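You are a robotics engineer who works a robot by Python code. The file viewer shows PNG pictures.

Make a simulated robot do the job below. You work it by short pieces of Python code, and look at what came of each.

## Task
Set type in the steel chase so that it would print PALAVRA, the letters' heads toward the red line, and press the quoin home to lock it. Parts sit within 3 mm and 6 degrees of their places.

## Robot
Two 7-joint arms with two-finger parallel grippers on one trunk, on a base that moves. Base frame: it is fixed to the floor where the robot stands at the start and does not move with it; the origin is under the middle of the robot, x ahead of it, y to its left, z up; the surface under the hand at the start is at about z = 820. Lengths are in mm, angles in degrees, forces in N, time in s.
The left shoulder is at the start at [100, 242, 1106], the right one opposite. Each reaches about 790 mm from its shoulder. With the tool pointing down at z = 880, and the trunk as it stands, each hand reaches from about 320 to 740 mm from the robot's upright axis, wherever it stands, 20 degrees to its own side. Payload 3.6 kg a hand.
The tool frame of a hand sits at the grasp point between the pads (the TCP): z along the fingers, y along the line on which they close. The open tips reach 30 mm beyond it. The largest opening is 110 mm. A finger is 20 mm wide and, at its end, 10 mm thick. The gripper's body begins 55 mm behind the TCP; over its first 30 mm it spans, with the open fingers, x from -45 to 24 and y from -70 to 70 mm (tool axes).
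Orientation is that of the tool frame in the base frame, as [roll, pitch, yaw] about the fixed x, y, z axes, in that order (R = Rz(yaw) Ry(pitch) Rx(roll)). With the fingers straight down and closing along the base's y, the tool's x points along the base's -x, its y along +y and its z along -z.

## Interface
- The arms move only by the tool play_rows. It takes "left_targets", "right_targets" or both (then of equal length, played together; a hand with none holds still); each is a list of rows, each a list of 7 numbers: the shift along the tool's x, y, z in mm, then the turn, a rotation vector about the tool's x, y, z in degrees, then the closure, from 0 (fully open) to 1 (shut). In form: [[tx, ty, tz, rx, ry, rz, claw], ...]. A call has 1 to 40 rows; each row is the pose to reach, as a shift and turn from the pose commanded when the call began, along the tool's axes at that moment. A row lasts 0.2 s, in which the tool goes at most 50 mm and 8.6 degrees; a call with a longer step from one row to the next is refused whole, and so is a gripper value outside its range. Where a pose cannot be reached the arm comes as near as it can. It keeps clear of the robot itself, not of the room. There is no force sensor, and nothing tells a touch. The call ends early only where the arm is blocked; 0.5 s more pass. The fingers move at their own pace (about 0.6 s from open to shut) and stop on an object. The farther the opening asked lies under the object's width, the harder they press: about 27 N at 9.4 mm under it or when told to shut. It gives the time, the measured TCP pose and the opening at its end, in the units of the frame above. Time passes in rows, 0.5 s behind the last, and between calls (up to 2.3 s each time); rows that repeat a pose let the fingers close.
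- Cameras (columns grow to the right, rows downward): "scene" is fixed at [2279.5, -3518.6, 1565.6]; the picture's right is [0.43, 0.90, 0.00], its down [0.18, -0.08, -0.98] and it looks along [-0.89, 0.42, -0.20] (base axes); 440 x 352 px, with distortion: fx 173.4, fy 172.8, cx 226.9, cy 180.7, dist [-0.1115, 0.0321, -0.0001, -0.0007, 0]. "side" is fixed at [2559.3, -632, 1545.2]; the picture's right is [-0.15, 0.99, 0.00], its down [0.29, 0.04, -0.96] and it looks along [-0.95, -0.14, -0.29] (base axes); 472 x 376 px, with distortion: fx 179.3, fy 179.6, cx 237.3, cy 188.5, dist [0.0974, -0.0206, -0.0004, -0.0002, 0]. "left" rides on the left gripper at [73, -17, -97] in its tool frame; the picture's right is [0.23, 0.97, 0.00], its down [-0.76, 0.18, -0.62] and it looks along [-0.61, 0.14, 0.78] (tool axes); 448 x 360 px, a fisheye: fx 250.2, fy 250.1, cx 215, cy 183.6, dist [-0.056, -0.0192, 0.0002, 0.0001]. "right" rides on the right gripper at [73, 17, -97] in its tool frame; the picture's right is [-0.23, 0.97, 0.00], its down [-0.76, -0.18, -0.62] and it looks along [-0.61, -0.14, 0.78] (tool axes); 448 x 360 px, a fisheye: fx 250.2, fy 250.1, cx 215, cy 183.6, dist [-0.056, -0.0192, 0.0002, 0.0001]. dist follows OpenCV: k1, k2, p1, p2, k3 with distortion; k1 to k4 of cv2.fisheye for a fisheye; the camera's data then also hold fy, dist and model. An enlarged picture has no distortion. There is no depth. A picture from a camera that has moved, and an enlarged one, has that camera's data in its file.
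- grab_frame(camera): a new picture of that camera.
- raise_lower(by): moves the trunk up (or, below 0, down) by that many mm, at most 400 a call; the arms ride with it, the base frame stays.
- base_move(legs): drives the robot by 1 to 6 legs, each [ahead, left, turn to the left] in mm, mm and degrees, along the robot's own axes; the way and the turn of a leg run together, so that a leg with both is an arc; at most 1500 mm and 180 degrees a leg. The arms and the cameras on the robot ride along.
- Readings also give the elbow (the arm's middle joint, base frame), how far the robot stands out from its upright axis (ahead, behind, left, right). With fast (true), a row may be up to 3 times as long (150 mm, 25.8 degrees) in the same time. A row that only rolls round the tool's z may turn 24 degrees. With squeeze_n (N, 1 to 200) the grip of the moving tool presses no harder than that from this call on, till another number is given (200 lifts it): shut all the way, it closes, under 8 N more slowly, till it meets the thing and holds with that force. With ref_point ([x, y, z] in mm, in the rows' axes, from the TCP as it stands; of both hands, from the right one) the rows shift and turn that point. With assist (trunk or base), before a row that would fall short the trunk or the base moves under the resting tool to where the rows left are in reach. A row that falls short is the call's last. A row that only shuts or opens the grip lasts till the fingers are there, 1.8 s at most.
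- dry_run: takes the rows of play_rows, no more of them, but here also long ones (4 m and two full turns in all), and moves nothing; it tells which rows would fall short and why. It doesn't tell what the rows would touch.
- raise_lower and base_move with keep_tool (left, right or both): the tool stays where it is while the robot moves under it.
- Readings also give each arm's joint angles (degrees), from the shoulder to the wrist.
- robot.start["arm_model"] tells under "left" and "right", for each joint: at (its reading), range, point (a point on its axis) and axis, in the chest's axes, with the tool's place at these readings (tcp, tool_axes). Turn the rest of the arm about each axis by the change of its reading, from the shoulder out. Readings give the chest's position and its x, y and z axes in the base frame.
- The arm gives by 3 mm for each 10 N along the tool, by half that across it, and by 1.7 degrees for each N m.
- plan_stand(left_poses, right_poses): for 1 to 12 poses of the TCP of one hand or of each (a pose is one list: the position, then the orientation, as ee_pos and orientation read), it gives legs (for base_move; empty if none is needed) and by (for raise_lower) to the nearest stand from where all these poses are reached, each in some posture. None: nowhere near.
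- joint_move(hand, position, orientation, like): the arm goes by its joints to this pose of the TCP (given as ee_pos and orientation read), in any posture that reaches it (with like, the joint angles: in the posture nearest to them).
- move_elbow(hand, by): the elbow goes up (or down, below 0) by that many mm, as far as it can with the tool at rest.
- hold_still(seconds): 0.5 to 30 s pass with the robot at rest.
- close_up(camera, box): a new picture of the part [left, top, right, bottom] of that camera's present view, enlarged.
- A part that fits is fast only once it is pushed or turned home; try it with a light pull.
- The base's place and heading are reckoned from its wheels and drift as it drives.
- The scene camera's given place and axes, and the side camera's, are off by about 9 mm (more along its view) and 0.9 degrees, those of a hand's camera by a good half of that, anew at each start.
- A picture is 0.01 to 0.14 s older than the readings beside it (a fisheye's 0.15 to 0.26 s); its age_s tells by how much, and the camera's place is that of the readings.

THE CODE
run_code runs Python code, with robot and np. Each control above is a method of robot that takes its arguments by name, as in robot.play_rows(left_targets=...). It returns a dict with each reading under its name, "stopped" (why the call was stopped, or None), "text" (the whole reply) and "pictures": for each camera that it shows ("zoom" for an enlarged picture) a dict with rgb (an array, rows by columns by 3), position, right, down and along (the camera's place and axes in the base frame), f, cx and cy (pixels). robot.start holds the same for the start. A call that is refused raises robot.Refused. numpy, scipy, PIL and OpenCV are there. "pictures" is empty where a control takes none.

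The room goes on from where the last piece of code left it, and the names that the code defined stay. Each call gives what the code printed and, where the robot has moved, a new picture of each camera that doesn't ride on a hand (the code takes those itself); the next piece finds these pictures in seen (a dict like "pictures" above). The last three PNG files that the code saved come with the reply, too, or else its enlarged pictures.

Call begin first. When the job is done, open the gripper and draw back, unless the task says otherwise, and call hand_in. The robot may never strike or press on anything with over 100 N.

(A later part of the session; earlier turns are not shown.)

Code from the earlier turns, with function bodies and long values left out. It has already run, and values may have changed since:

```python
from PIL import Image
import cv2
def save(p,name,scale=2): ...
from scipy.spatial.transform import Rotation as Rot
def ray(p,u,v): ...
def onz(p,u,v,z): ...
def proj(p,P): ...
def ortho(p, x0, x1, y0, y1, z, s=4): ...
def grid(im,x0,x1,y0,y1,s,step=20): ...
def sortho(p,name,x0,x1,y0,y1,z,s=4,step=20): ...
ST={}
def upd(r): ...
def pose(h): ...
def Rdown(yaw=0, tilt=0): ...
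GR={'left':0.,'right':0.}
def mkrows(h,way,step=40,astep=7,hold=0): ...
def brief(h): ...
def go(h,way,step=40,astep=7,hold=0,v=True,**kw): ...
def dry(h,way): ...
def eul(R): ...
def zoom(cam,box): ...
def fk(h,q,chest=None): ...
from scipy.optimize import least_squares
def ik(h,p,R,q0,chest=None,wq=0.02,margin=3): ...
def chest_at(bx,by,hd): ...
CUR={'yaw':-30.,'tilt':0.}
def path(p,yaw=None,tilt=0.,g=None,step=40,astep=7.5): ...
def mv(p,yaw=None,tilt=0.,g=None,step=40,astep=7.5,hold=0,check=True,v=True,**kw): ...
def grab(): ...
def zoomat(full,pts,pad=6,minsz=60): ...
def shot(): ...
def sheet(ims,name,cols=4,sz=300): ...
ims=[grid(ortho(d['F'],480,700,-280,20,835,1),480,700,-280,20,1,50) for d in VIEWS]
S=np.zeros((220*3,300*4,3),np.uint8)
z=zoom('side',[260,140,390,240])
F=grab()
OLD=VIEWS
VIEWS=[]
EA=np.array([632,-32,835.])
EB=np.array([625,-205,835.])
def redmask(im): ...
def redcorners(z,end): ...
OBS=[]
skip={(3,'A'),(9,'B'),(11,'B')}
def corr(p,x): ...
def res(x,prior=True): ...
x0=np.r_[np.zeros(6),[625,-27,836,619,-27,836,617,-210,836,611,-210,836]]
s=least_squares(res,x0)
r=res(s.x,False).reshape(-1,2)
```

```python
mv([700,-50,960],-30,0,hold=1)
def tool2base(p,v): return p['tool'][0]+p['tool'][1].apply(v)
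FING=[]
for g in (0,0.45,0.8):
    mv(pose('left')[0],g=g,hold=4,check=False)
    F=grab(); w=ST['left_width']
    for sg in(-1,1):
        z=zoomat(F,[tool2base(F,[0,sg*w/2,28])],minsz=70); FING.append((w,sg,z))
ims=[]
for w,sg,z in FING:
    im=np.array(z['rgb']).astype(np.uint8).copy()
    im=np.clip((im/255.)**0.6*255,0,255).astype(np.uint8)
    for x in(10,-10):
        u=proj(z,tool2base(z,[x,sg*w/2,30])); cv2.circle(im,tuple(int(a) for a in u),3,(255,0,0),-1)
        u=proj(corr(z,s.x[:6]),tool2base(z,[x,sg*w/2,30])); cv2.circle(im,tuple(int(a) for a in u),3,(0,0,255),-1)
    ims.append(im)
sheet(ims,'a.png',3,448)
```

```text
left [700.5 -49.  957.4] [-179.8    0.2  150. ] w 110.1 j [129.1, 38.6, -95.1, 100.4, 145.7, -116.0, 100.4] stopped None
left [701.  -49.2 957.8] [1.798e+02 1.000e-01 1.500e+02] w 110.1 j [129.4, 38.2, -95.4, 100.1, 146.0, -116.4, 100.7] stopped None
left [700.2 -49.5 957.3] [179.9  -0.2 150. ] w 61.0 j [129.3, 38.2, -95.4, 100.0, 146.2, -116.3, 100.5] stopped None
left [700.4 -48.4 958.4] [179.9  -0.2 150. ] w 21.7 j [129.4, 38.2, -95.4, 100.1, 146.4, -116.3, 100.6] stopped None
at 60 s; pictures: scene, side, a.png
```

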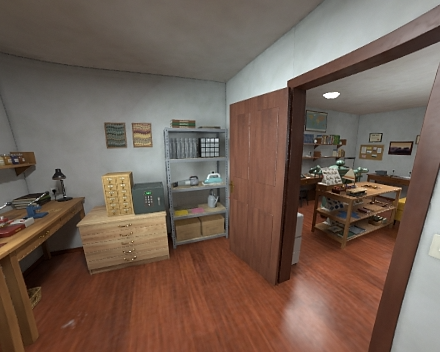

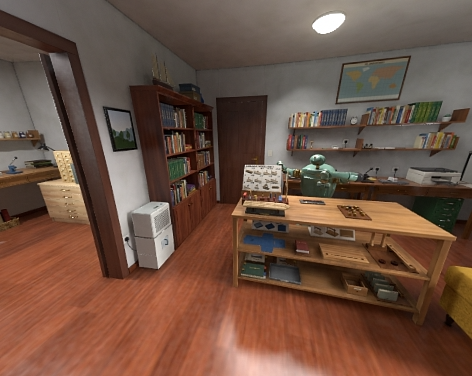

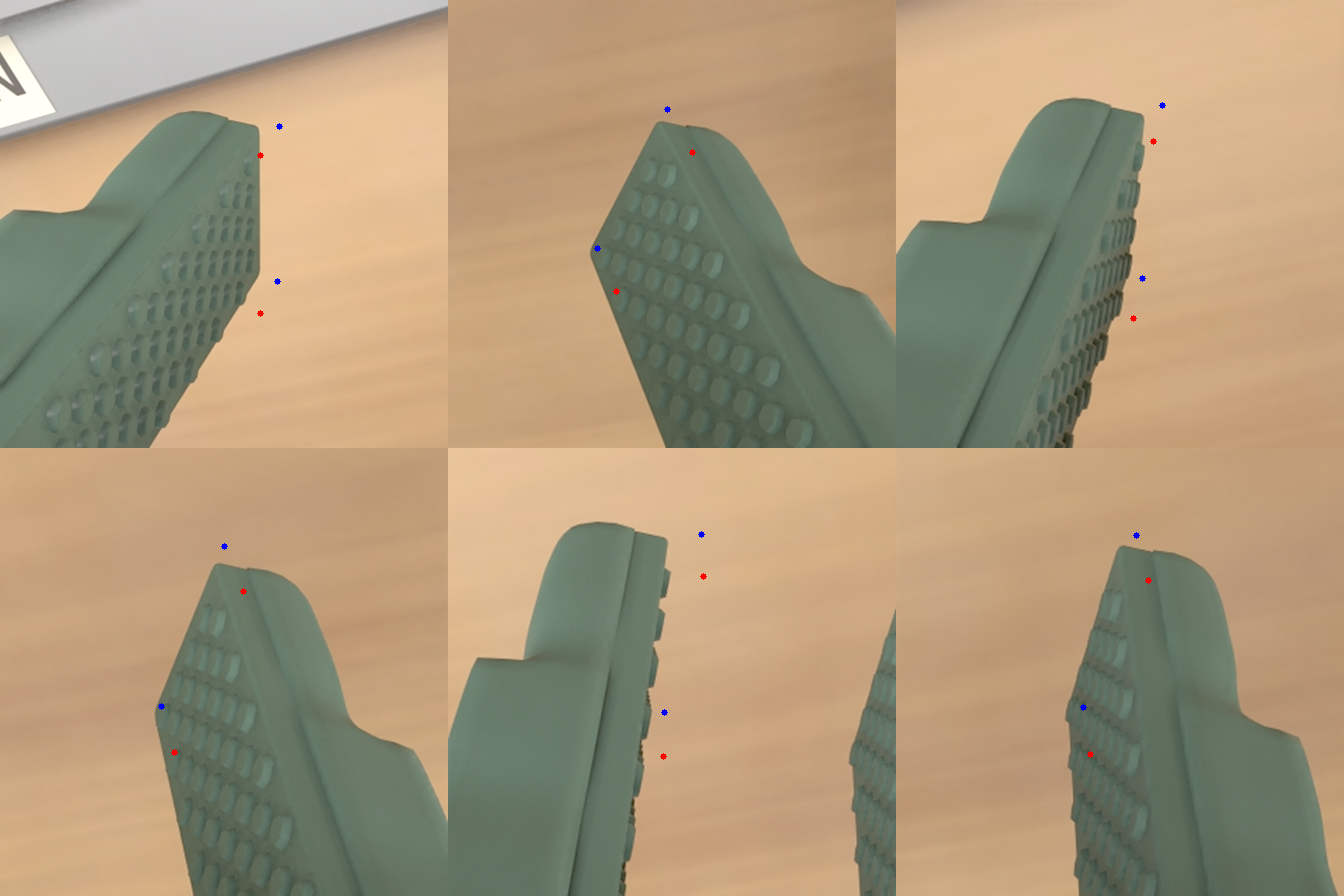

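```python
allp=[d['F'] for d in VIEWS+OLD]
CT=np.mean([p['tool'][1].inv().apply(p['position']-p['tool'][0]) for p in allp],0)
CR=Rot.concatenate([p['tool'][1].inv()*Rot.from_matrix(np.array([p['right'],p['down'],p['along']]).T) for p in allp]).mean()
print(CT,CR.as_matrix().T.round(4))
def intool(z):
    q=dict(z); q['position']=CT; q['right'],q['down'],q['along']=CR.as_matrix().T; return q
FO=[(0,1,(259,126)),(0,-1,(260,274)),(1,1,(211,121)),(1,-1,(142,253)),(2,1,(248,114)),(3,1,(217,115)),(3,-1,(155,264)),(4,1,(220,90)),(5,1,(225,97))]
def res2(x,split=False):
    r1=res(x[:18],False)/1.0; xw,dd=x[18:20]; r2=[]
    for i,sx,uv in FO:
        w,sg,z=FING[i]; q=corr(intool(z),x[:6]); P=np.array([sx*xw,sg*(w/2+dd),30])
        r2+=list((proj(q,P)-uv)*((P-q['position'])@q['along'])/z['f']/0.2)
    if split: return r1,np.array(r2)*0.2
    return np.r_[r1/1.4,r2,x[:3]/4,x[3:6]/0.5,(xw-10)/0.5,(dd-0.7)/0.5]
s2=least_squares(res2,np.r_[s.x,10,0.7]); X=s2.x
print(X[:6].round(2),X[18:].round(2)); print(X[6:18].reshape(-1,3).round(2)); a,b=res2(X,True); print(a.std(),b.round(2))
print(np.sqrt(np.diag(np.linalg.inv(s2.jac.T@s2.jac))).round(2))
```

```text
[ 72.86251646 -17.12200239 -96.72453881] [[ 0.228   0.9737  0.    ]
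 [-0.7613  0.1782 -0.6234]
 [-0.607   0.1421  0.7819]]
[ 1.6   6.53 -8.53  0.4  -0.19 -0.15] [9.67 0.95]
[[ 624.7   -24.48  843.35]
 [ 618.6   -24.33  843.54]
 [ 619.05 -210.11  843.69]
 [ 612.95 -209.98  843.59]]
1.0592375805698582 [ 0.    0.   -0.12  0.02 -0.07 -0.07  0.02 -0.11  0.04  0.03  0.02 -0.02
  0.13  0.18  0.09  0.04 -0.1  -0.04]
[0.54 0.65 0.56 0.24 0.18 0.09 0.48 0.61 1.68 0.48 0.61 1.68 0.52 0.62
 1.54 0.53 0.62 1.55 0.09 0.14]
at 60 s; pictures: none, as the robot has not moved
```

```python
XC=X[:6].copy()
def C(p): return corr(p,XC)
RP=X[6:18].reshape(-1,3); ZT=843.5
A0=RP[:2].mean(0); B0=RP[2:].mean(0); ua=(B0-A0); ua[2]=0; print(np.linalg.norm(ua)); ua/=np.linalg.norm(ua); va=np.array([-ua[1],ua[0],0]); print(ua,va,np.degrees(np.arctan2(va[1],va[0])))
def rect(p,o,ex,ey,x0,x1,y0,y1,s):
    xs=x0+(np.arange(int((x1-x0)*s))+.5)/s; ys=y0+(np.arange(int((y1-y0)*s))+.5)/s
    Xg,Yg=np.meshgrid(xs,ys)
    uv=proj(p,np.array(o)+Xg[...,None]*ex+Yg[...,None]*ey).astype(np.float32)
    im=cv2.remap(np.asarray(p['rgb']).astype(np.uint8),uv[...,0],uv[...,1],cv2.INTER_CUBIC)
    for x in range(int(np.ceil(x0/5))*5,int(x1)+1,5):
        c=int(round((x-x0)*s)); cv2.line(im,(c,0),(c,8),(0,255,255),1); cv2.putText(im,str(x),(c-8,20),cv2.FONT_HERSHEY_SIMPLEX,0.35,(0,255,255),1)
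    for y in range(int(np.ceil(y0/5))*5,int(y1)+1,5):
        c=int(round((y-y0)*s)); cv2.line(im,(0,c),(8,c),(0,255,255),1); cv2.putText(im,str(y),(10,c+4),cv2.FONT_HERSHEY_SIMPLEX,0.35,(0,255,255),1)
    return im
def endview(i,n):
    z=C(VIEWS[i][n]); c=redcorners(VIEWS[i][n],n); o=np.mean([onz(z,*u,ZT) for u in c],0)
    return rect(z,o,-ua,va,-25,25,-10,40,10)
sheet([endview(0,'A'),endview(6,'A'),endview(10,'A'),endview(1,'B'),endview(8,'B'),endview(4,'B')],'a.png',3,500)
```

```text
185.72044634203337
[-0.03040739 -0.99953759  0.        ] [ 0.99953759 -0.03040739  0.        ] -1.7424837466493766
at 60 s; pictures: a.png
```

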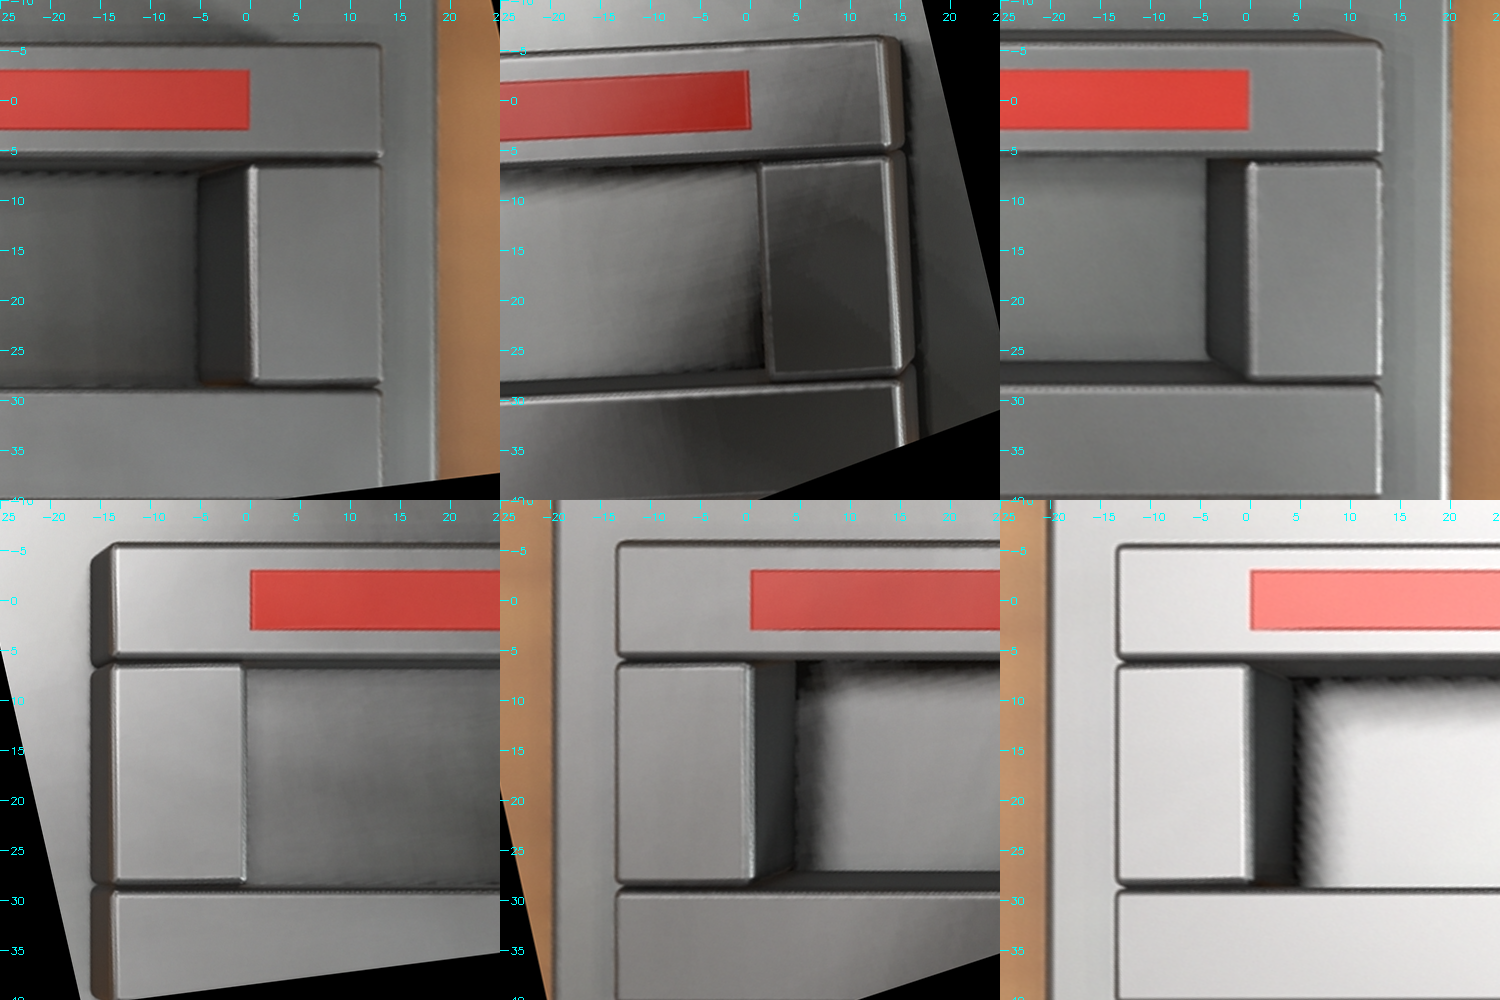

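```python
def avgpose(n=5,dt=0.5):
    ps=[];Rs=[]
    for i in range(n):
        upd(robot.hold_still(seconds=dt)); p,R=pose('left'); ps.append(p); Rs.append(R)
    return np.mean(ps,0),Rot.concatenate(Rs).mean(),np.std(ps,0)
p,R,sd=avgpose(8); print(p,eul(R),sd)
CMD={'p':p,'R':R}; LOG=[]
def rows_from(way,hold=0):
    rows=[list(CMD['R'].inv().apply(p-CMD['p']))+list((CMD['R'].inv()*R).as_rotvec(degrees=True))+[g] for p,R,g in way]
    return [[float(a) for a in r] for r in rows+[rows[-1]]*hold]
def mv(p=None,yaw=None,tilt=0.,g=None,step=40,astep=7.5,hold=0,check=True,v=True,**kw):
    p0=CMD['p']; p=p0 if p is None else np.array(p,float)
    yaw=CUR['yaw'] if yaw is None else yaw; g=GR['left'] if g is None else g
    n=max(1,int(np.ceil(max(np.linalg.norm(p-p0)/step,np.hypot(yaw-CUR['yaw'],tilt-CUR['tilt'])/astep))))
    way=[(p0+(p-p0)*i/n,Rdown(CUR['yaw']+(yaw-CUR['yaw'])*i/n,CUR['tilt']+(tilt-CUR['tilt'])*i/n),g) for i in range(1,n+1)]
    rows=rows_from(way,hold)
    if check:
        t=robot.dry_run(left_targets=rows)['text']
        if 'every row is in reach' not in t: raise RuntimeError(t)
    r=upd(robot.play_rows(left_targets=rows,**kw)); GR['left']=g
    CUR['yaw']=yaw; CUR['tilt']=tilt; CMD['p'],CMD['R']=way[-1][:2]
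    pm,Rm=pose('left'); e=np.r_[pm-CMD['p'],(Rm*CMD['R'].inv()).as_rotvec(degrees=True)]; LOG.append((CMD['p'],yaw,e))
    if v or r['stopped']: print('cmd',CMD['p'].round(1),round(yaw,1),'err',e.round(1),'w',ST['left_width'],'j',np.round(ST['left_joint angles']).astype(int),r['stopped'] or '')
    if r['stopped'] or 'out of reach' in r['text']: raise RuntimeError(r['text'])
    return r
def camat(p,pp,R):
    q=dict(p); q['position']=pp+R.apply(CT); q['right'],q['down'],q['along']=(R*CR).as_matrix().T; q['tool']=(pp,R); return q
def redend(end,pose_=None):
    F=grab(); z=zoomat(C(F),[EA if end=='A' else EB],minsz=75); c=redcorners(z,end)
    z['cmd']=(CMD['p'],CMD['R'])
    if c is None: return z,None,None
    return z,np.mean([onz(C(z),*u,ZT) for u in c],0)[:2],np.mean([onz(C(camat(z,*z['cmd'])),*u,ZT) for u in c],0)[:2],np.mean(c,0)
EA=A0+12*ua+10*va; EB=B0-12*ua+10*va
mv([605,-95,950],-135,g=0,hold=1)
mv([634,-55,905],-92,hold=1)
for i in range(5):
    print([np.round(a,2) for a in redend('A')[1:]],ST['time']); upd(robot.hold_still(seconds=0.5))
```

```text
[700.4 -48.4 958.4] [179.9, -0.2000000000000003, 150.00000000000009] [1.13686838e-13 7.10542736e-15 1.13686838e-13]
cmd [605. -95. 950.] -135 err [ 0.2 -1.5  0.2 -0.5 -0.1 -0.1] w 109.8 j [ 111   26  -72  109  150 -136   30] 
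cmd [634. -55. 905.] -92 err [ 0.2  0.1 -0.4 -0.3 -0.4  0.3] w 109.8 j [ 112   37  -81  115  139 -122   58] 
[array([621.51, -21.81]), array([621.66, -20.75]), array([176.41, 113.5 ])] 68.4
[array([620.66, -24.66]), array([622.12, -22.85]), array([160.5, 138.5])] 68.9
[array([620.64, -24.57]), array([622.15, -22.75]), array([160.85, 137.72])] 69.4
[array([620.65, -24.68]), array([622.17, -22.76]), array([160.98, 137.88])] 69.9
[array([620.63, -24.57]), array([622.15, -22.75]), array([160.84, 137.75])] 70.5
at 71 s; pictures: scene, side, 201_zoom.png, 204_zoom.png, 207_zoom.png
```

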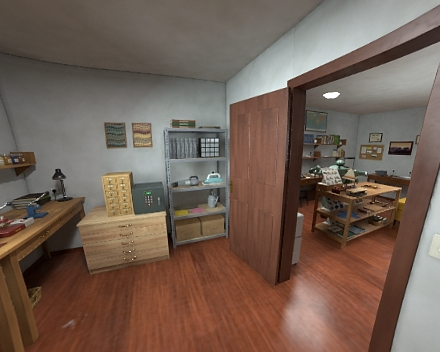

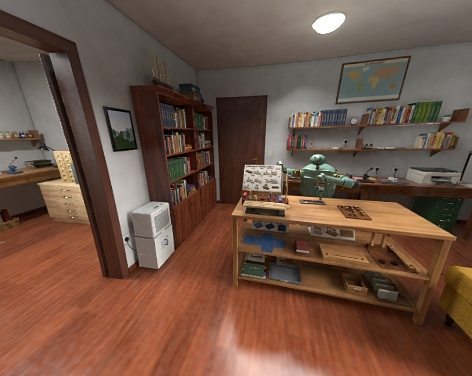

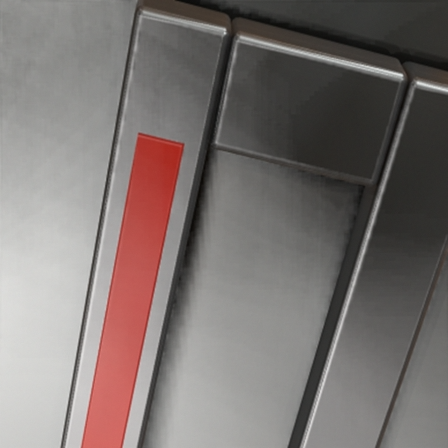

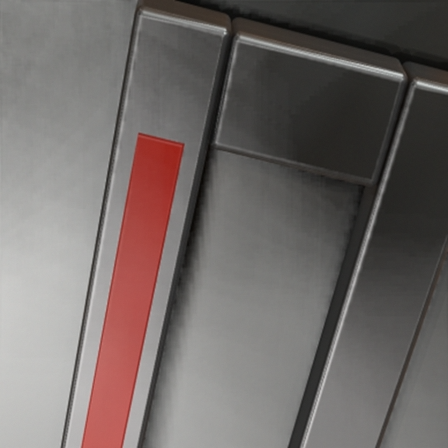

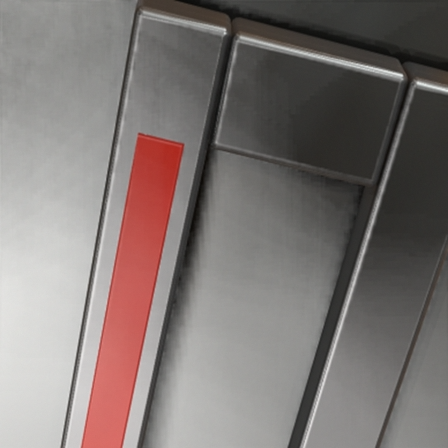

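```python
def settle(t=0.8): upd(robot.hold_still(seconds=t))
def shot():
    settle(); F=grab(); d={'F':F,'q':ST['left_joint angles'],'cmd':(CMD['p'],CMD['R']),'yaw':CUR['yaw']}
    for n,E in(('A',EA),('B',EB)):
        uv=proj(C(F),E)
        if 25<uv[0]<423 and 15<uv[1]<200 and np.hypot(uv[0]-215,uv[1]-184)<225:
            d[n]=zoomat(C(F),[E],minsz=75)
    VIEWS.append(d); return d
OLD2=VIEWS; VIEWS=[]; shot()
for p,yaw,tilt in [([634,-45,910],-92,15),([626,-200,910],-92,0),([626,-200,920],-92,-20),([660,-120,960],-10,0),([690,-120,940],-10,-15),([640,-100,950],-92,0),([590,-120,960],-182,0),([630,-120,950],-182,15),([626,-190,910],-272,0),([626,-185,950],-272,0),([634,-50,910],-272,0),([634,-50,920],-272,-20)]:
    try:
        mv(p,yaw,tilt,v=False); d=shot(); print(p,yaw,[k for k in d if k in'AB'],LOG[-1][2].round(1))
    except RuntimeError as e: print(p,yaw,e)
OB={'cmd':[],'meas':[]}
for i,d in enumerate(VIEWS):
    for n in'AB':
        if n in d:
            c=redcorners(C(d[n]),n)
            if c is None: print(i,n,'none'); continue
            for j in(0,1):
                OB['meas'].append((i,d[n],(0 if n=='A' else 2)+j,c[j])); OB['cmd'].append((i,camat(d[n],*d['cmd']),(0 if n=='A' else 2)+j,c[j]))
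for k in OB:
    OBS=OB[k]; s3=least_squares(res2,X); print(k,s3.x[:6].round(2),s3.x[18:].round(2)); print(s3.x[6:18].reshape(-1,3).round(2)); a,b=res2(s3.x,True); print(a.std(),b.std()); print([(o[0],o[2],r.round(1).tolist()) for o,r in zip(OBS,a.reshape(-1,2))][::2])
sheet([d[n]['rgb'] for d in VIEWS for n in 'AB' if n in d],'a.png',5,220)
```

```text
[634, -45, 910] -92 ['A'] [-0.7  0.   1.1 -0.5 -0.1  0.1]
[626, -200, 910] -92 ['B'] [ 1.  -2.   1.1 -0.2 -0.1 -0.1]
[626, -200, 920] -92 ['B'] [ 0.2 -1.5  1.   0.  -0.  -0. ]
[660, -120, 960] -10 ['A', 'B'] [-0.5 -1.   2.  -0.6 -0.1 -0.1]
[690, -120, 940] -10 ['A', 'B'] [-1.4  0.3  0.  -0.6  0.1 -0. ]
[640, -100, 950] -92 ['A', 'B'] [ 0.9 -0.3  0.  -0.5 -0.1  0. ]
[590, -120, 960] -182 ['A', 'B'] [-0.4 -1.6  0.8 -0.3 -0.1 -0. ]
[630, -120, 950] -182 ['A', 'B'] [-0.8 -1.8 -0.8 -0.7  0.2  0.2]
[626, -190, 910] -272 ['B'] [ 0.4 -1.5  1.3 -0.2  0.  -0.2]
[626, -185, 950] -272 ['B'] [ 2.3 -0.1  2.1 -0.2  0.   0. ]
[634, -50, 910] -272 ['A'] [ 0.3 -0.9  0.6 -0.5  0.  -0.1]
[634, -50, 920] -272 ['A'] [ 1.  -1.6 -0.4 -0.4  0.  -0.1]
cmd [ 1.82  5.2  -8.75 -0.1  -0.25 -0.24] [9.71 0.95]
[[ 625.04  -22.39  844.03]
 [ 619.01  -22.25  844.02]
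 [ 619.56 -208.36  842.07]
 [ 613.49 -208.21  842.06]]
0.4399266766946359 0.07098755483424778
[(0, 0, [0.0, -0.6]), (1, 0, [-0.5, -0.0]), (2, 2, [-0.8, -0.2]), (3, 2, [0.0, -0.1]), (4, 0, [-0.2, 0.9]), (4, 2, [-0.1, 0.0]), (5, 0, [-0.3, -0.5]), (5, 2, [-0.6, -0.9]), (6, 0, [0.2, -0.0]), (6, 2, [0.6, -0.2]), (7, 0, [0.5, 0.1]), (7, 2, [0.2, -0.3]), (8, 0, [0.7, -0.0]), (8, 2, [0.1, -0.3]), (9, 2, [-0.1, -0.1]), (10, 2, [-0.6, 0.5]), (11, 0, [-0.1, 1.0]), (12, 0, [-0.2, 0.2])]
meas [ 2.15  5.58 -8.85  0.04 -0.36 -0.26] [9.71 0.98]
[[ 624.29  -24.66  843.4 ]
 [ 618.23  -24.49  843.38]
 [ 618.48 -210.77  844.17]
 [ 612.42 -210.6   844.16]]
0.7068836768518909 0.06557583001193067
[(0, 0, [0.7, -0.0]), (1, 0, [-0.1, 0.1]), (2, 2, [-0.5, 0.3]), (3, 2, [0.9, -2.5]), (4, 0, [-0.0, 0.3]), (4, 2, [0.1, 0.7]), (5, 0, [-1.1, -0.2]), (5, 2, [-0.9, -0.4]), (6, 0, [0.1, 0.4]), (6, 2, [-0.2, 0.4]), (7, 0, [0.3, -0.0]), (7, 2, [0.5, 0.2]), (8, 0, [-0.8, -0.9]), (8, 2, [-0.3, -0.6]), (9, 2, [-0.1, -0.5]), (10, 2, [0.8, -0.2]), (11, 0, [1.4, 1.1]), (12, 0, [0.7, 0.3])]
at 101 s; pictures: scene, side, a.png
```

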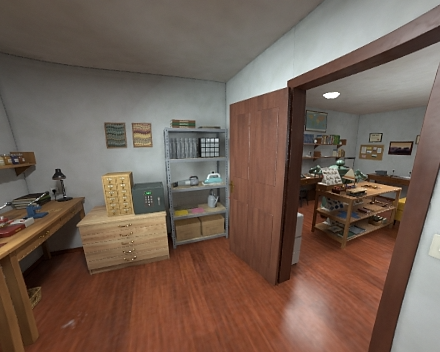

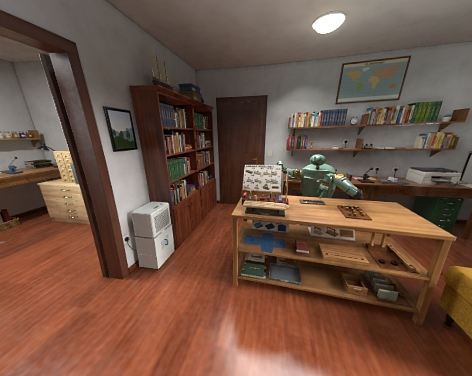

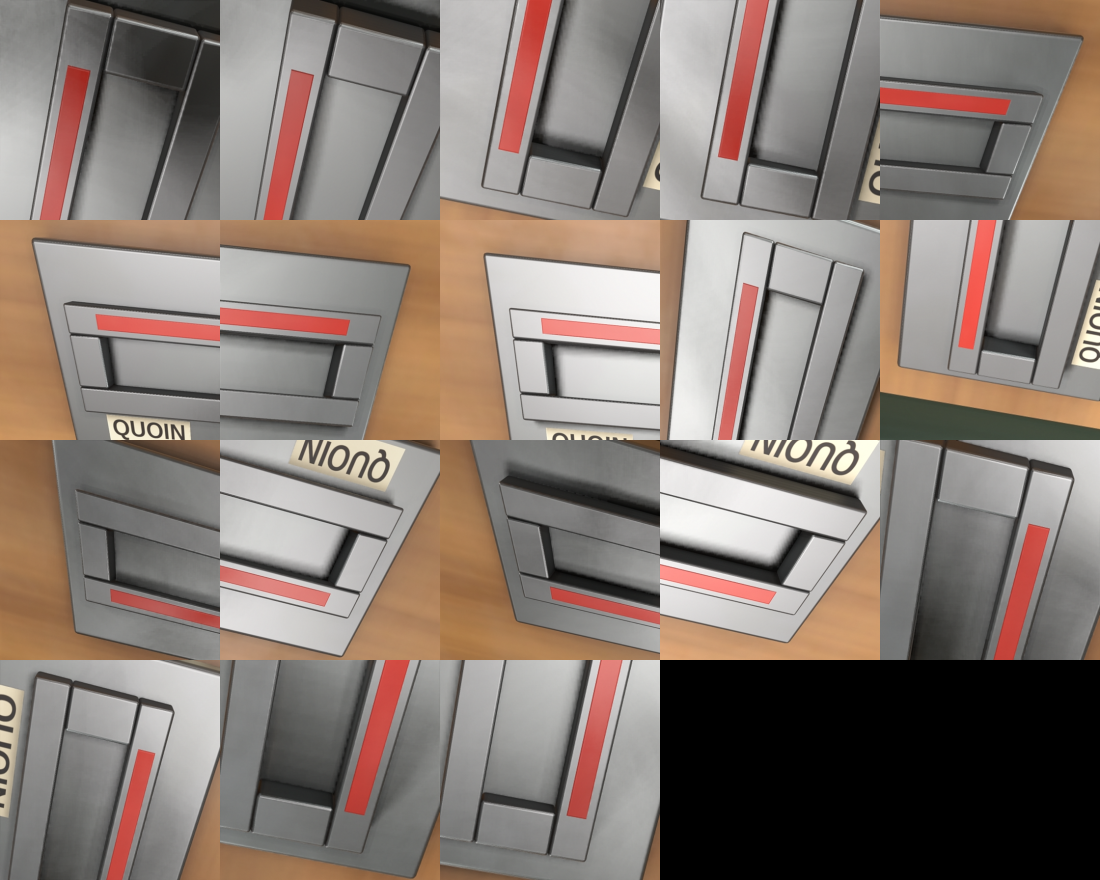

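```python
Pc=np.array([l[0] for l in LOG]); E=np.array([l[2] for l in LOG])
dR=Rot.from_rotvec(np.radians(E[:,3:].mean(0))); dt=(Pc+E[:,:3]-dR.apply(Pc)).mean(0)
print(E[:,3:].mean(0).round(2),(Pc+E[:,:3]-dR.apply(Pc)-dt).std(0).round(2))
def TT(p,R): return dR.apply(p)+dt,dR*R
CMD['p'],CMD['R']=TT(CMD['p'],CMD['R']); LOG=[]
for d in VIEWS: d['cmd']=TT(*d['cmd'])
OBS=[(i,camat(z,*VIEWS[i]['cmd']),j,uv) for i,z,j,uv in OB['meas']]
def res2(x,split=False):
    r1=res(x[:18],False)/1.0; xw,dd=x[18:20]; r2=[]
    for i,sx,uv in FO:
        w,sg,z=FING[i]; q=corr(intool(z),x[:6]); P=np.array([sx*xw,sg*(w/2+dd),30])
        r2+=list((proj(q,P)-uv)*((P-q['position'])@q['along'])/z['f']/0.2)
    if split: return r1,np.array(r2)*0.2
    return np.r_[r1/0.65,r2,x[:3]/6,x[3:6]/0.5,(xw-10)/0.5,(dd-0.7)/0.5]
s3=least_squares(res2,X); X=s3.x; XC=X[:6].copy(); RP=X[6:18].reshape(-1,3); print(XC.round(2),X[18:].round(2)); print(RP.round(2)); print(np.sqrt(np.diag(np.linalg.inv(s3.jac.T@s3.jac))).round(2))
ZT=RP[:,2].mean(); A0=RP[:2].mean(0); B0=RP[2:].mean(0); ua=(B0-A0); ua[2]=0; print(np.linalg.norm(ua)); ua/=np.linalg.norm(ua); va=np.array([-ua[1],ua[0],0]); CY=np.degrees(np.arctan2(va[1],va[0])); print(ZT,CY)
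def G(p): return C(camat(p,CMD['p'],CMD['R']))
def look():
    settle(); return G(grab())
def zat(F,pts,pad=6,minsz=75): return G(zoomat(F,pts,pad,minsz))
mv([700,50,960],-140); 
mv([790,190,950],0)
T1=look(); save(T1,'l.png'); sortho(T1,'o.png',690,990,70,310,850,3.5,20)
```

```text
[-0.39 -0.04 -0.01] [0.91 0.79 0.74]
[ 1.79  5.21 -8.77 -0.09 -0.25 -0.23] [9.71 0.95]
[[ 625.31  -23.93  843.96]
 [ 619.28  -23.79  843.95]
 [ 619.78 -209.94  843.27]
 [ 613.71 -209.79  843.25]]
[0.35 0.35 0.5  0.14 0.11 0.07 0.24 0.26 0.58 0.24 0.27 0.58 0.24 0.28
 0.65 0.24 0.28 0.65 0.09 0.13]
186.0830110856278
843.6072956716351 -1.7077558048521224
cmd [700.  50. 960.] -140 err [ 0.1 -0.2  0.6  0.1 -0.   0.1] w 109.8 j [ 130   56  -94  113  149 -122  -10] 
cmd [790. 190. 950.] 0 err [0.1 0.5 1.8 0.4 0.1 0.2] w 109.8 j [ 150   72 -119  102  145 -121   99]
at 110 s; pictures: scene, side, l.png, o.png
```

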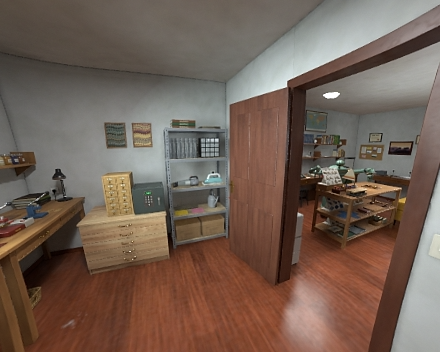

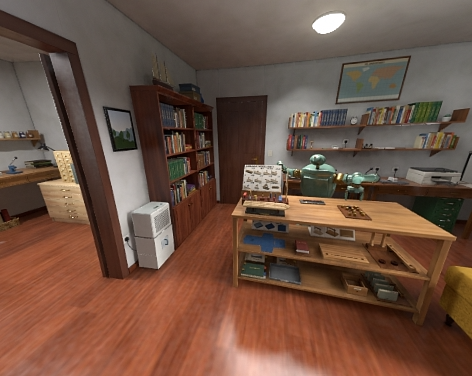

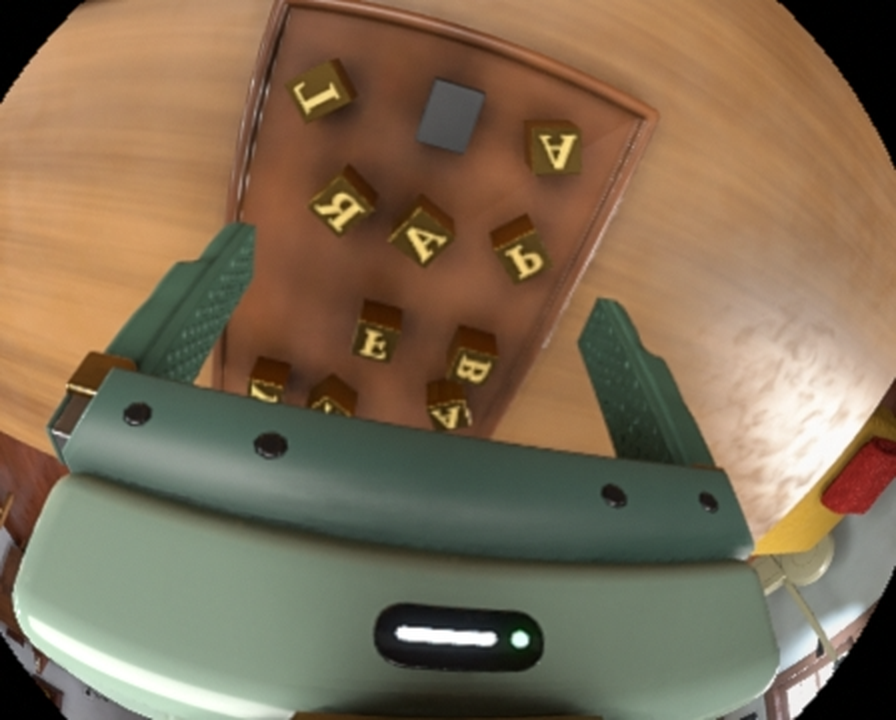

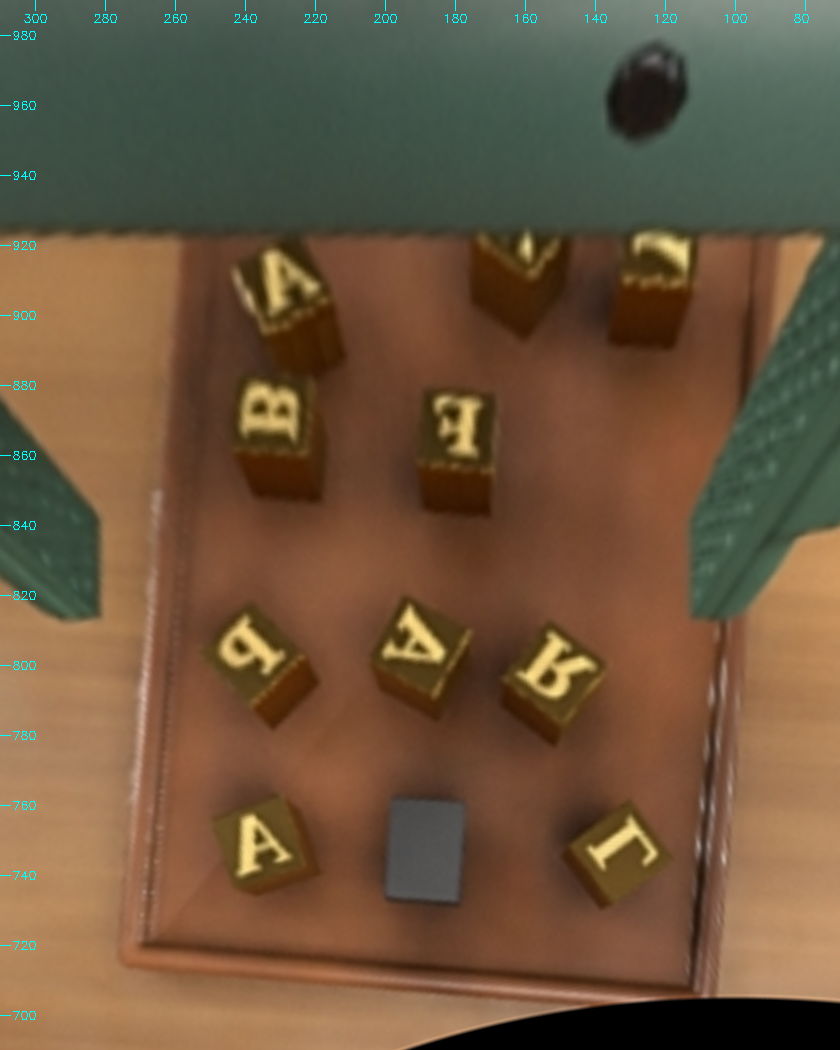

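```python
SP={'P':[804,238],'A1':[749,236],'L':[747,132],'R':[801,152],'A2':[807,190],'A3':[913,230],'V':[927,162],'Q':[748,189]}
def tshot(names,z=845):
    F=look(); return {n:zat(F,[SP[n]+[z]],minsz=75) for n in names}
TV=[tshot(['P','Q'])]
mv([795,225,930],-95); TV.append(tshot(['P','Q']))
mv([760,215,930],-180); TV.append(tshot(['P','Q']))
sheet([t[n]['rgb'] for n in('P','Q') for t in TV],'a.png',3,448)
```

```text
cmd [795. 225. 930.] -95 err [-0.8  1.7  0.2 -0.1 -0.3 -0.1] w 109.8 j [ 134   79 -102  102  142 -127    3] 
cmd [760. 215. 930.] -180 err [-0.3 -0.6  0.5  0.  -0.1  0.1] w 109.8 j [ 124   82  -89  111  145 -131  -72]
at 118 s; pictures: scene, side, a.png
```

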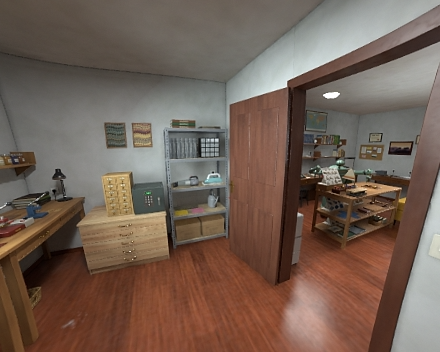

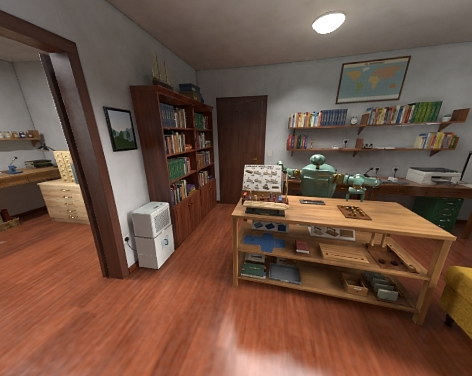

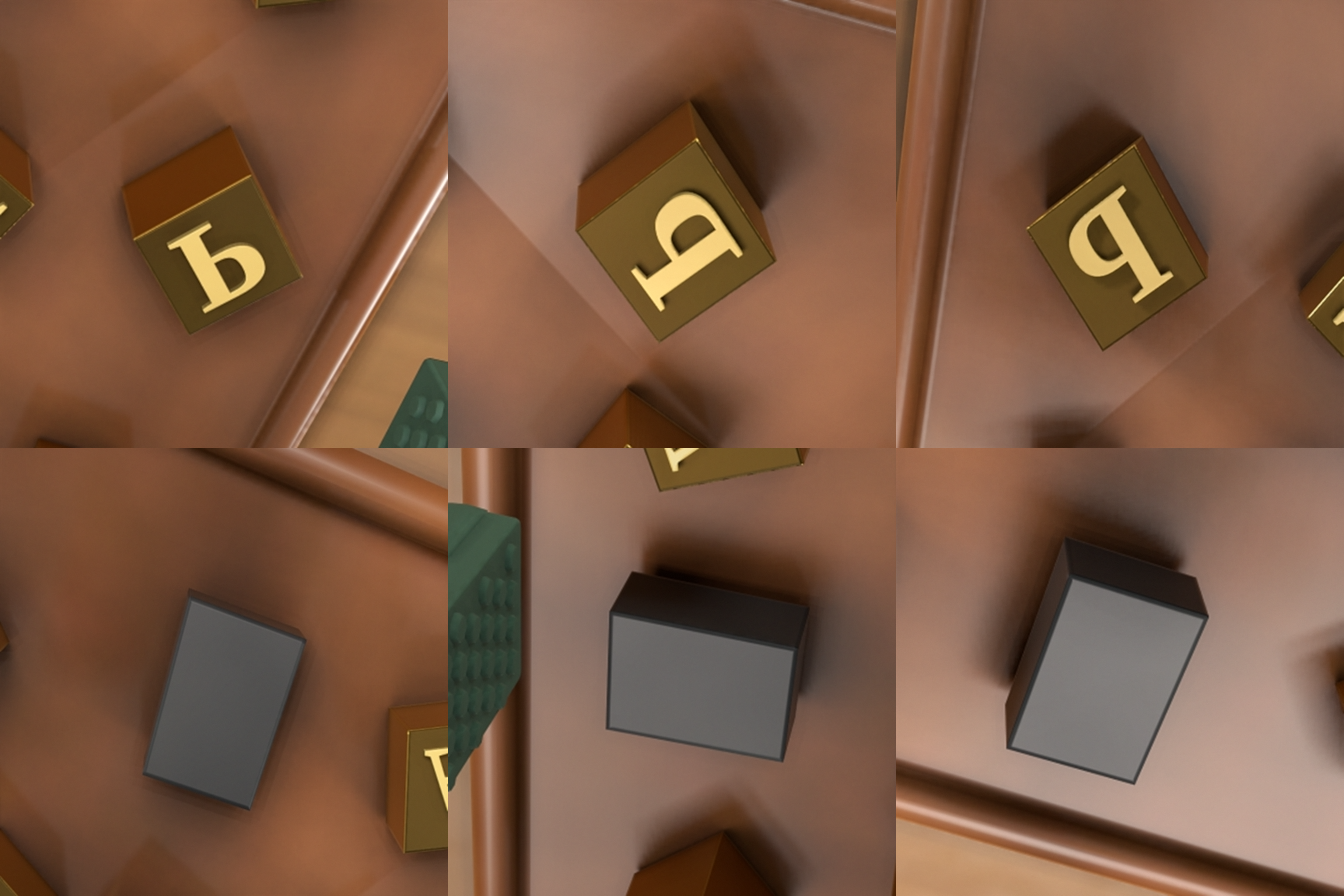

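```python
def boxpts(x):
    cx,cy,th,L,W,zt,zb=x; e=np.array([np.cos(np.radians(th)),np.sin(np.radians(th)),0]); f=np.array([-e[1],e[0],0])
    top=np.array([[cx,cy,zt]+a*L/2*e+b*W/2*f for a,b in((1,1),(1,-1),(-1,-1),(-1,1))]); bot=top.copy(); bot[:,2]=zb
    return top,bot
def fitbox(obs,x0):
    def f(x):
        top,bot=boxpts(x); r=[]
        for z,T,B in obs:
            for pts,O in((top,T),(bot,B)):
                uv=proj(z,pts)
                for o in O:
                    k=np.argmin(np.linalg.norm(uv-o,axis=1)); r+=list((uv[k]-o)*((pts[k]-z['position'])@z['along'])/z['f'])
        return np.array(r)
    s=least_squares(f,x0); print(s.x.round(2),'rms',s.fun.std().round(2)); return s.x
PB=fitbox([(TV[0]['P'],[(134,239),(251,174),(303,276),(190,335)],[(122,188),(231,126)]),(TV[1]['P'],[(129,232),(248,139),(328,261),(212,342)],[(132,186),(242,101)]),(TV[2]['P'],[(131,228),(242,138),(311,277),(207,350)],[])],[804,238,40,22,22,850,828])
QB=fitbox([(TV[0]['Q'],[(190,149),(306,191),(251,362),(143,326)],[]),(TV[1]['Q'],[(162,164),(350,199),(335,314),(158,281)],[(184,124),(361,158)]),(TV[2]['Q'],[(174,128),(312,168),(239,336),(110,300)],[(169,89),(301,130)])],[748,189,-3,30,22,850,828])
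# slot depth
z=C(camat(OLD2[0]['A'],*OLD2[0]['A']['tool']))
d=VIEWS[11]; z=C(camat(d['A'],*d['cmd'])); save(z,'z.png',2)
d=VIEWS[2]; z2=C(camat(d['B'],*d['cmd'])); save(z2,'z2.png',2)
```

```text
[805.08 239.85  44.94  21.96  21.82 847.99 826.22] rms 0.4
[748.55 189.86  -3.75  29.85  21.89 844.87 829.76] rms 0.28
at 118 s; pictures: z.png, z2.png
```

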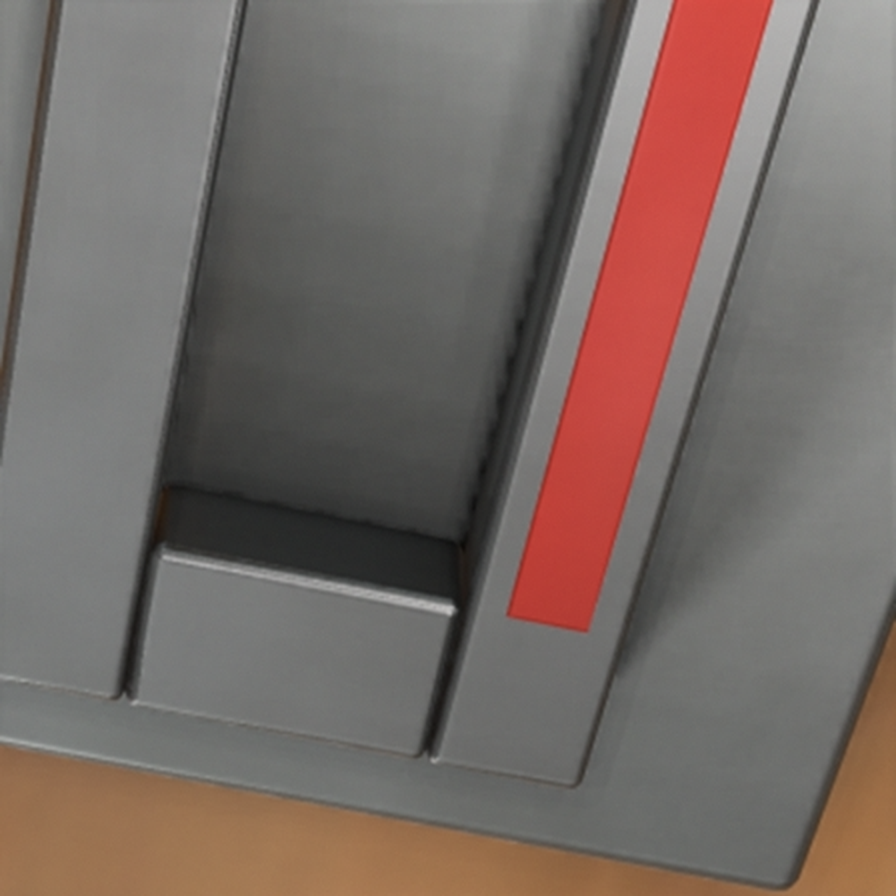

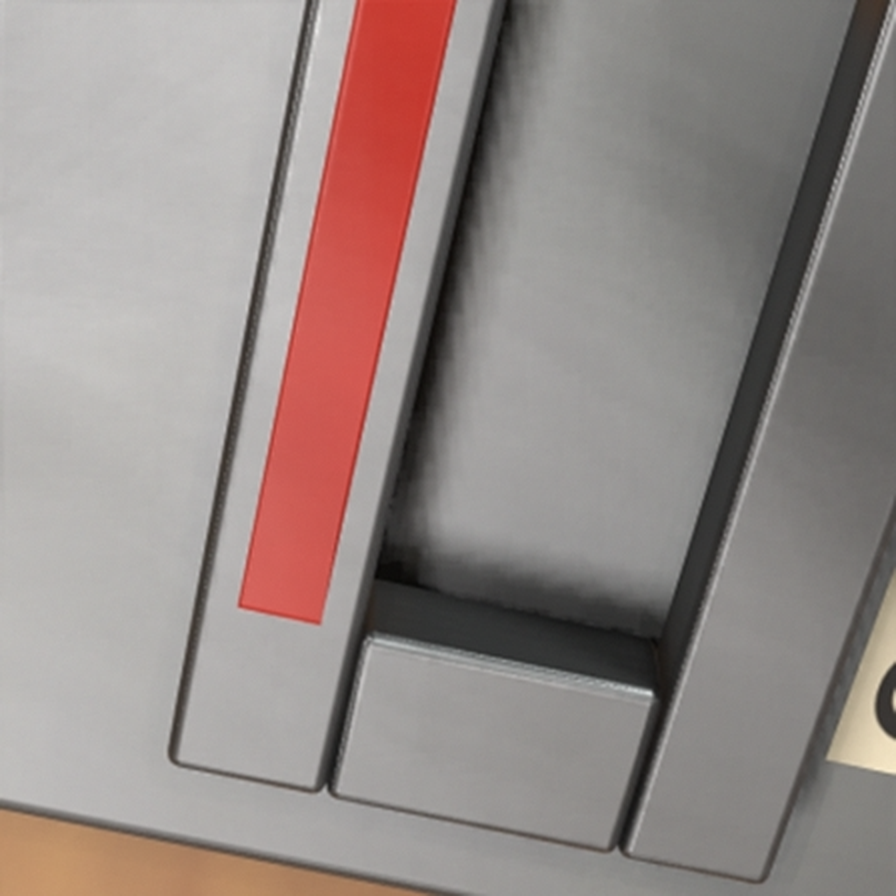

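```python
for zz,t,b in((z,(310,574),(316,513)),(z2,(510,660),(516,607))):
    P=onz(zz,t[0]/2,t[1]/2,ZT); d=ray(zz,b[0]/2,b[1]/2); o=zz['position']; k=((P-o)@ua)/(d@ua); print('floor',(o+k*d)[2]-ZT)
ZS=848.
def topmask(im):
    h=cv2.cvtColor(cv2.GaussianBlur(np.asarray(im).astype(np.uint8),(0,0),1.0),cv2.COLOR_RGB2HSV_FULL).astype(float); H=h[...,0]*360/256
    return ((H>36)&(H<70)&(h[...,1]>70)).astype(np.uint8)
def findsort(z,guess,th,zt=None,name=None):
    zt=ZS if zt is None else zt; s=10; R_=24; x0,x1,y0,y1=guess[0]-R_,guess[0]+R_,guess[1]-R_,guess[1]+R_
    im=ortho(z,x0,x1,y0,y1,zt,s); m=cv2.morphologyEx(topmask(im),cv2.MORPH_CLOSE,np.ones((5,5)))
    m=cv2.morphologyEx(m,cv2.MORPH_OPEN,np.ones((7,7)))
    cs=cv2.findContours(m,cv2.RETR_EXTERNAL,cv2.CHAIN_APPROX_NONE)[0]
    c=max(cs,key=lambda c:cv2.pointPolygonTest(c,(R_*s,R_*s),True))
    (u,v),(w,h),a=cv2.minAreaRect(c); cx=x1-(v+.5)/s; cy=y1-(u+.5)/s
    ang=np.degrees(np.arctan2(-np.cos(np.radians(a)),-np.sin(np.radians(a)))); ang=th+((ang-th+45)%90-45)
    cv2.polylines(im,[cv2.boxPoints(((u,v),(w,h),a)).round().astype(np.int32)],True,(0,255,255),1)
    cv2.arrowedLine(im,(int(u),int(v)),(int(u-170*np.sin(np.radians(ang))),int(v-170*np.cos(np.radians(ang)))),(0,255,0),1)
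    if name: Image.fromarray(im).save(name)
    print('sort',round(cx,2),round(cy,2),'ang',round(ang,1),'size',round(w/s,1),round(h/s,1)); return np.array([cx,cy,ang]),im
ims=[findsort(t['P'],SP['P'],45)[1] for t in TV]
def gw(w): return 1-w/110.
mv([805,240,930],-225,g=gw(34))
mv([805,240,897],-225)
F=look(); z=zat(F,[[805,240,845]],minsz=100); S_,im=findsort(z,SP['P'],45); ims.append(im); sheet(ims,'a.png',4,330); save(z,'z.png',2)
```

```text
floor -8.872582285472504
floor -8.88161812781766
sort 804.56 239.7 ang 45.2 size 21.8 21.7
sort 805.23 239.62 ang 45.0 size 21.8 21.8
sort 805.15 240.65 ang 45.0 size 21.9 21.6
cmd [805. 240. 930.] -225 err [-0.7  0.5  2.2  0.1  0.   0.2] w 34.6 j [ 117   80  -84   99  142 -132 -127] 
cmd [805. 240. 897.] -225 err [-0.5  1.6  1.9  0.2  0.1  0.3] w 34.6 j [ 112   81  -84  100  136 -124 -132] 
sort 805.07 239.48 ang 44.6 size 22.1 21.6
at 121 s; pictures: scene, side, a.png, z.png
```

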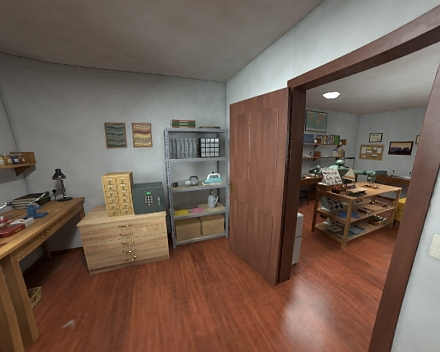

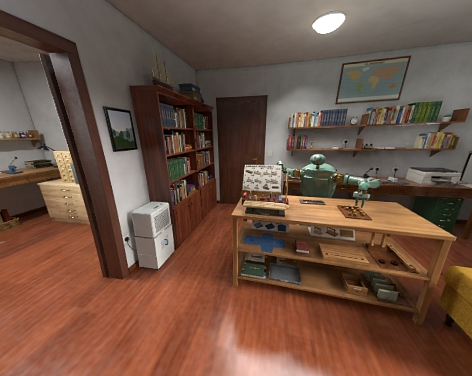

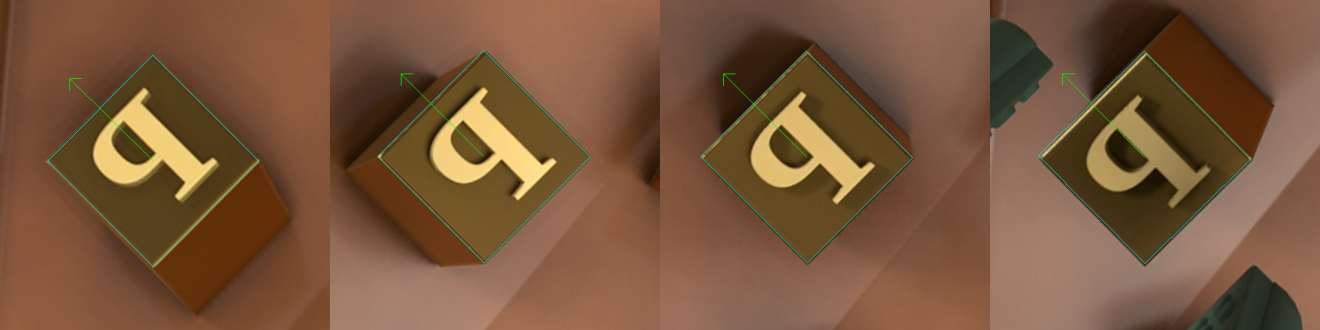

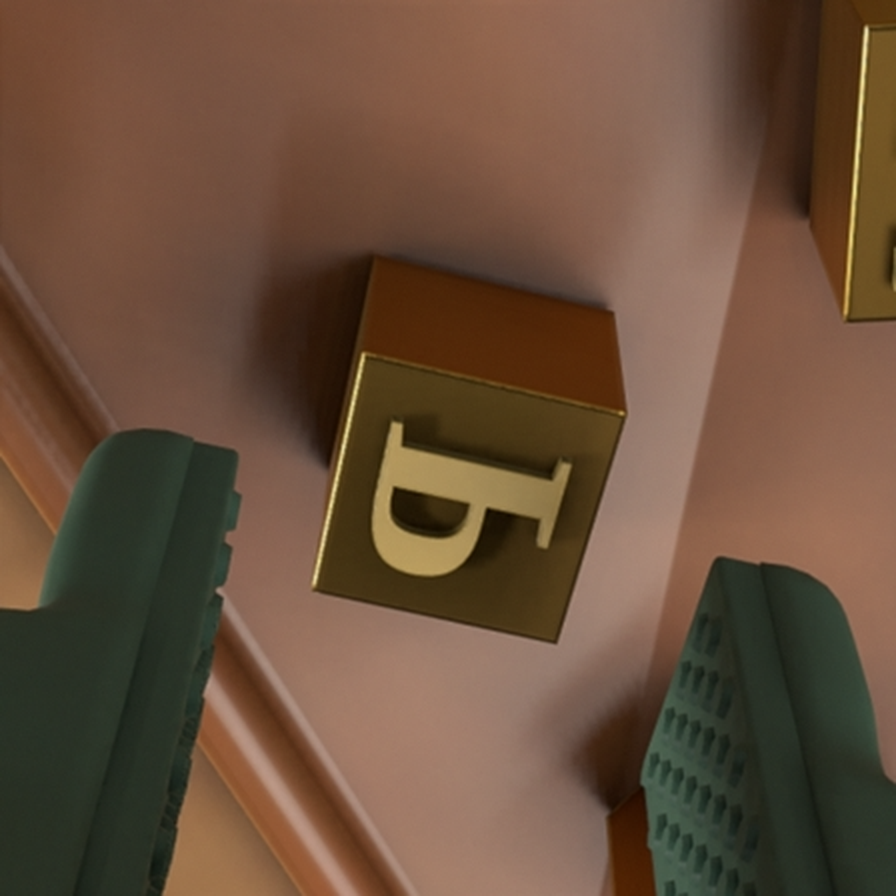

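```python
mv([S_[0],S_[1],868],S_[2]-270,step=12,hold=1)
F=look(); z0=zat(F,[[805,240,842]],minsz=100)
mv(g=1,hold=5,squeeze_n=20,check=False)
F=look(); z1=zat(F,[[805,240,842]],minsz=100)
mv([S_[0],S_[1],910],step=12)
F=look(); z2=zat(F,[tool2base(F,[0,0,26])],minsz=100)
sheet([z0['rgb'],z1['rgb'],z2['rgb']],'a.png',3,448)
```

```text
cmd [805.1 239.5 868. ] -225.4 err [-0.2 -0.2  0.1  0.3 -0.   0.3] w 34.6 j [ 108   81  -84  101  130 -117 -136] 
cmd [805.1 239.5 868. ] -225.4 err [-0.6  0.   0.1  0.3 -0.   0.3] w 21.4 j [ 108   81  -84  101  130 -117 -136] 
cmd [805.1 239.5 910. ] -225.4 err [-1.6 -0.2  1.   0.2  0.1  0.3] w 21.4 j [ 112   80  -82  100  138 -128 -130]
at 127 s; pictures: scene, side, a.png
```

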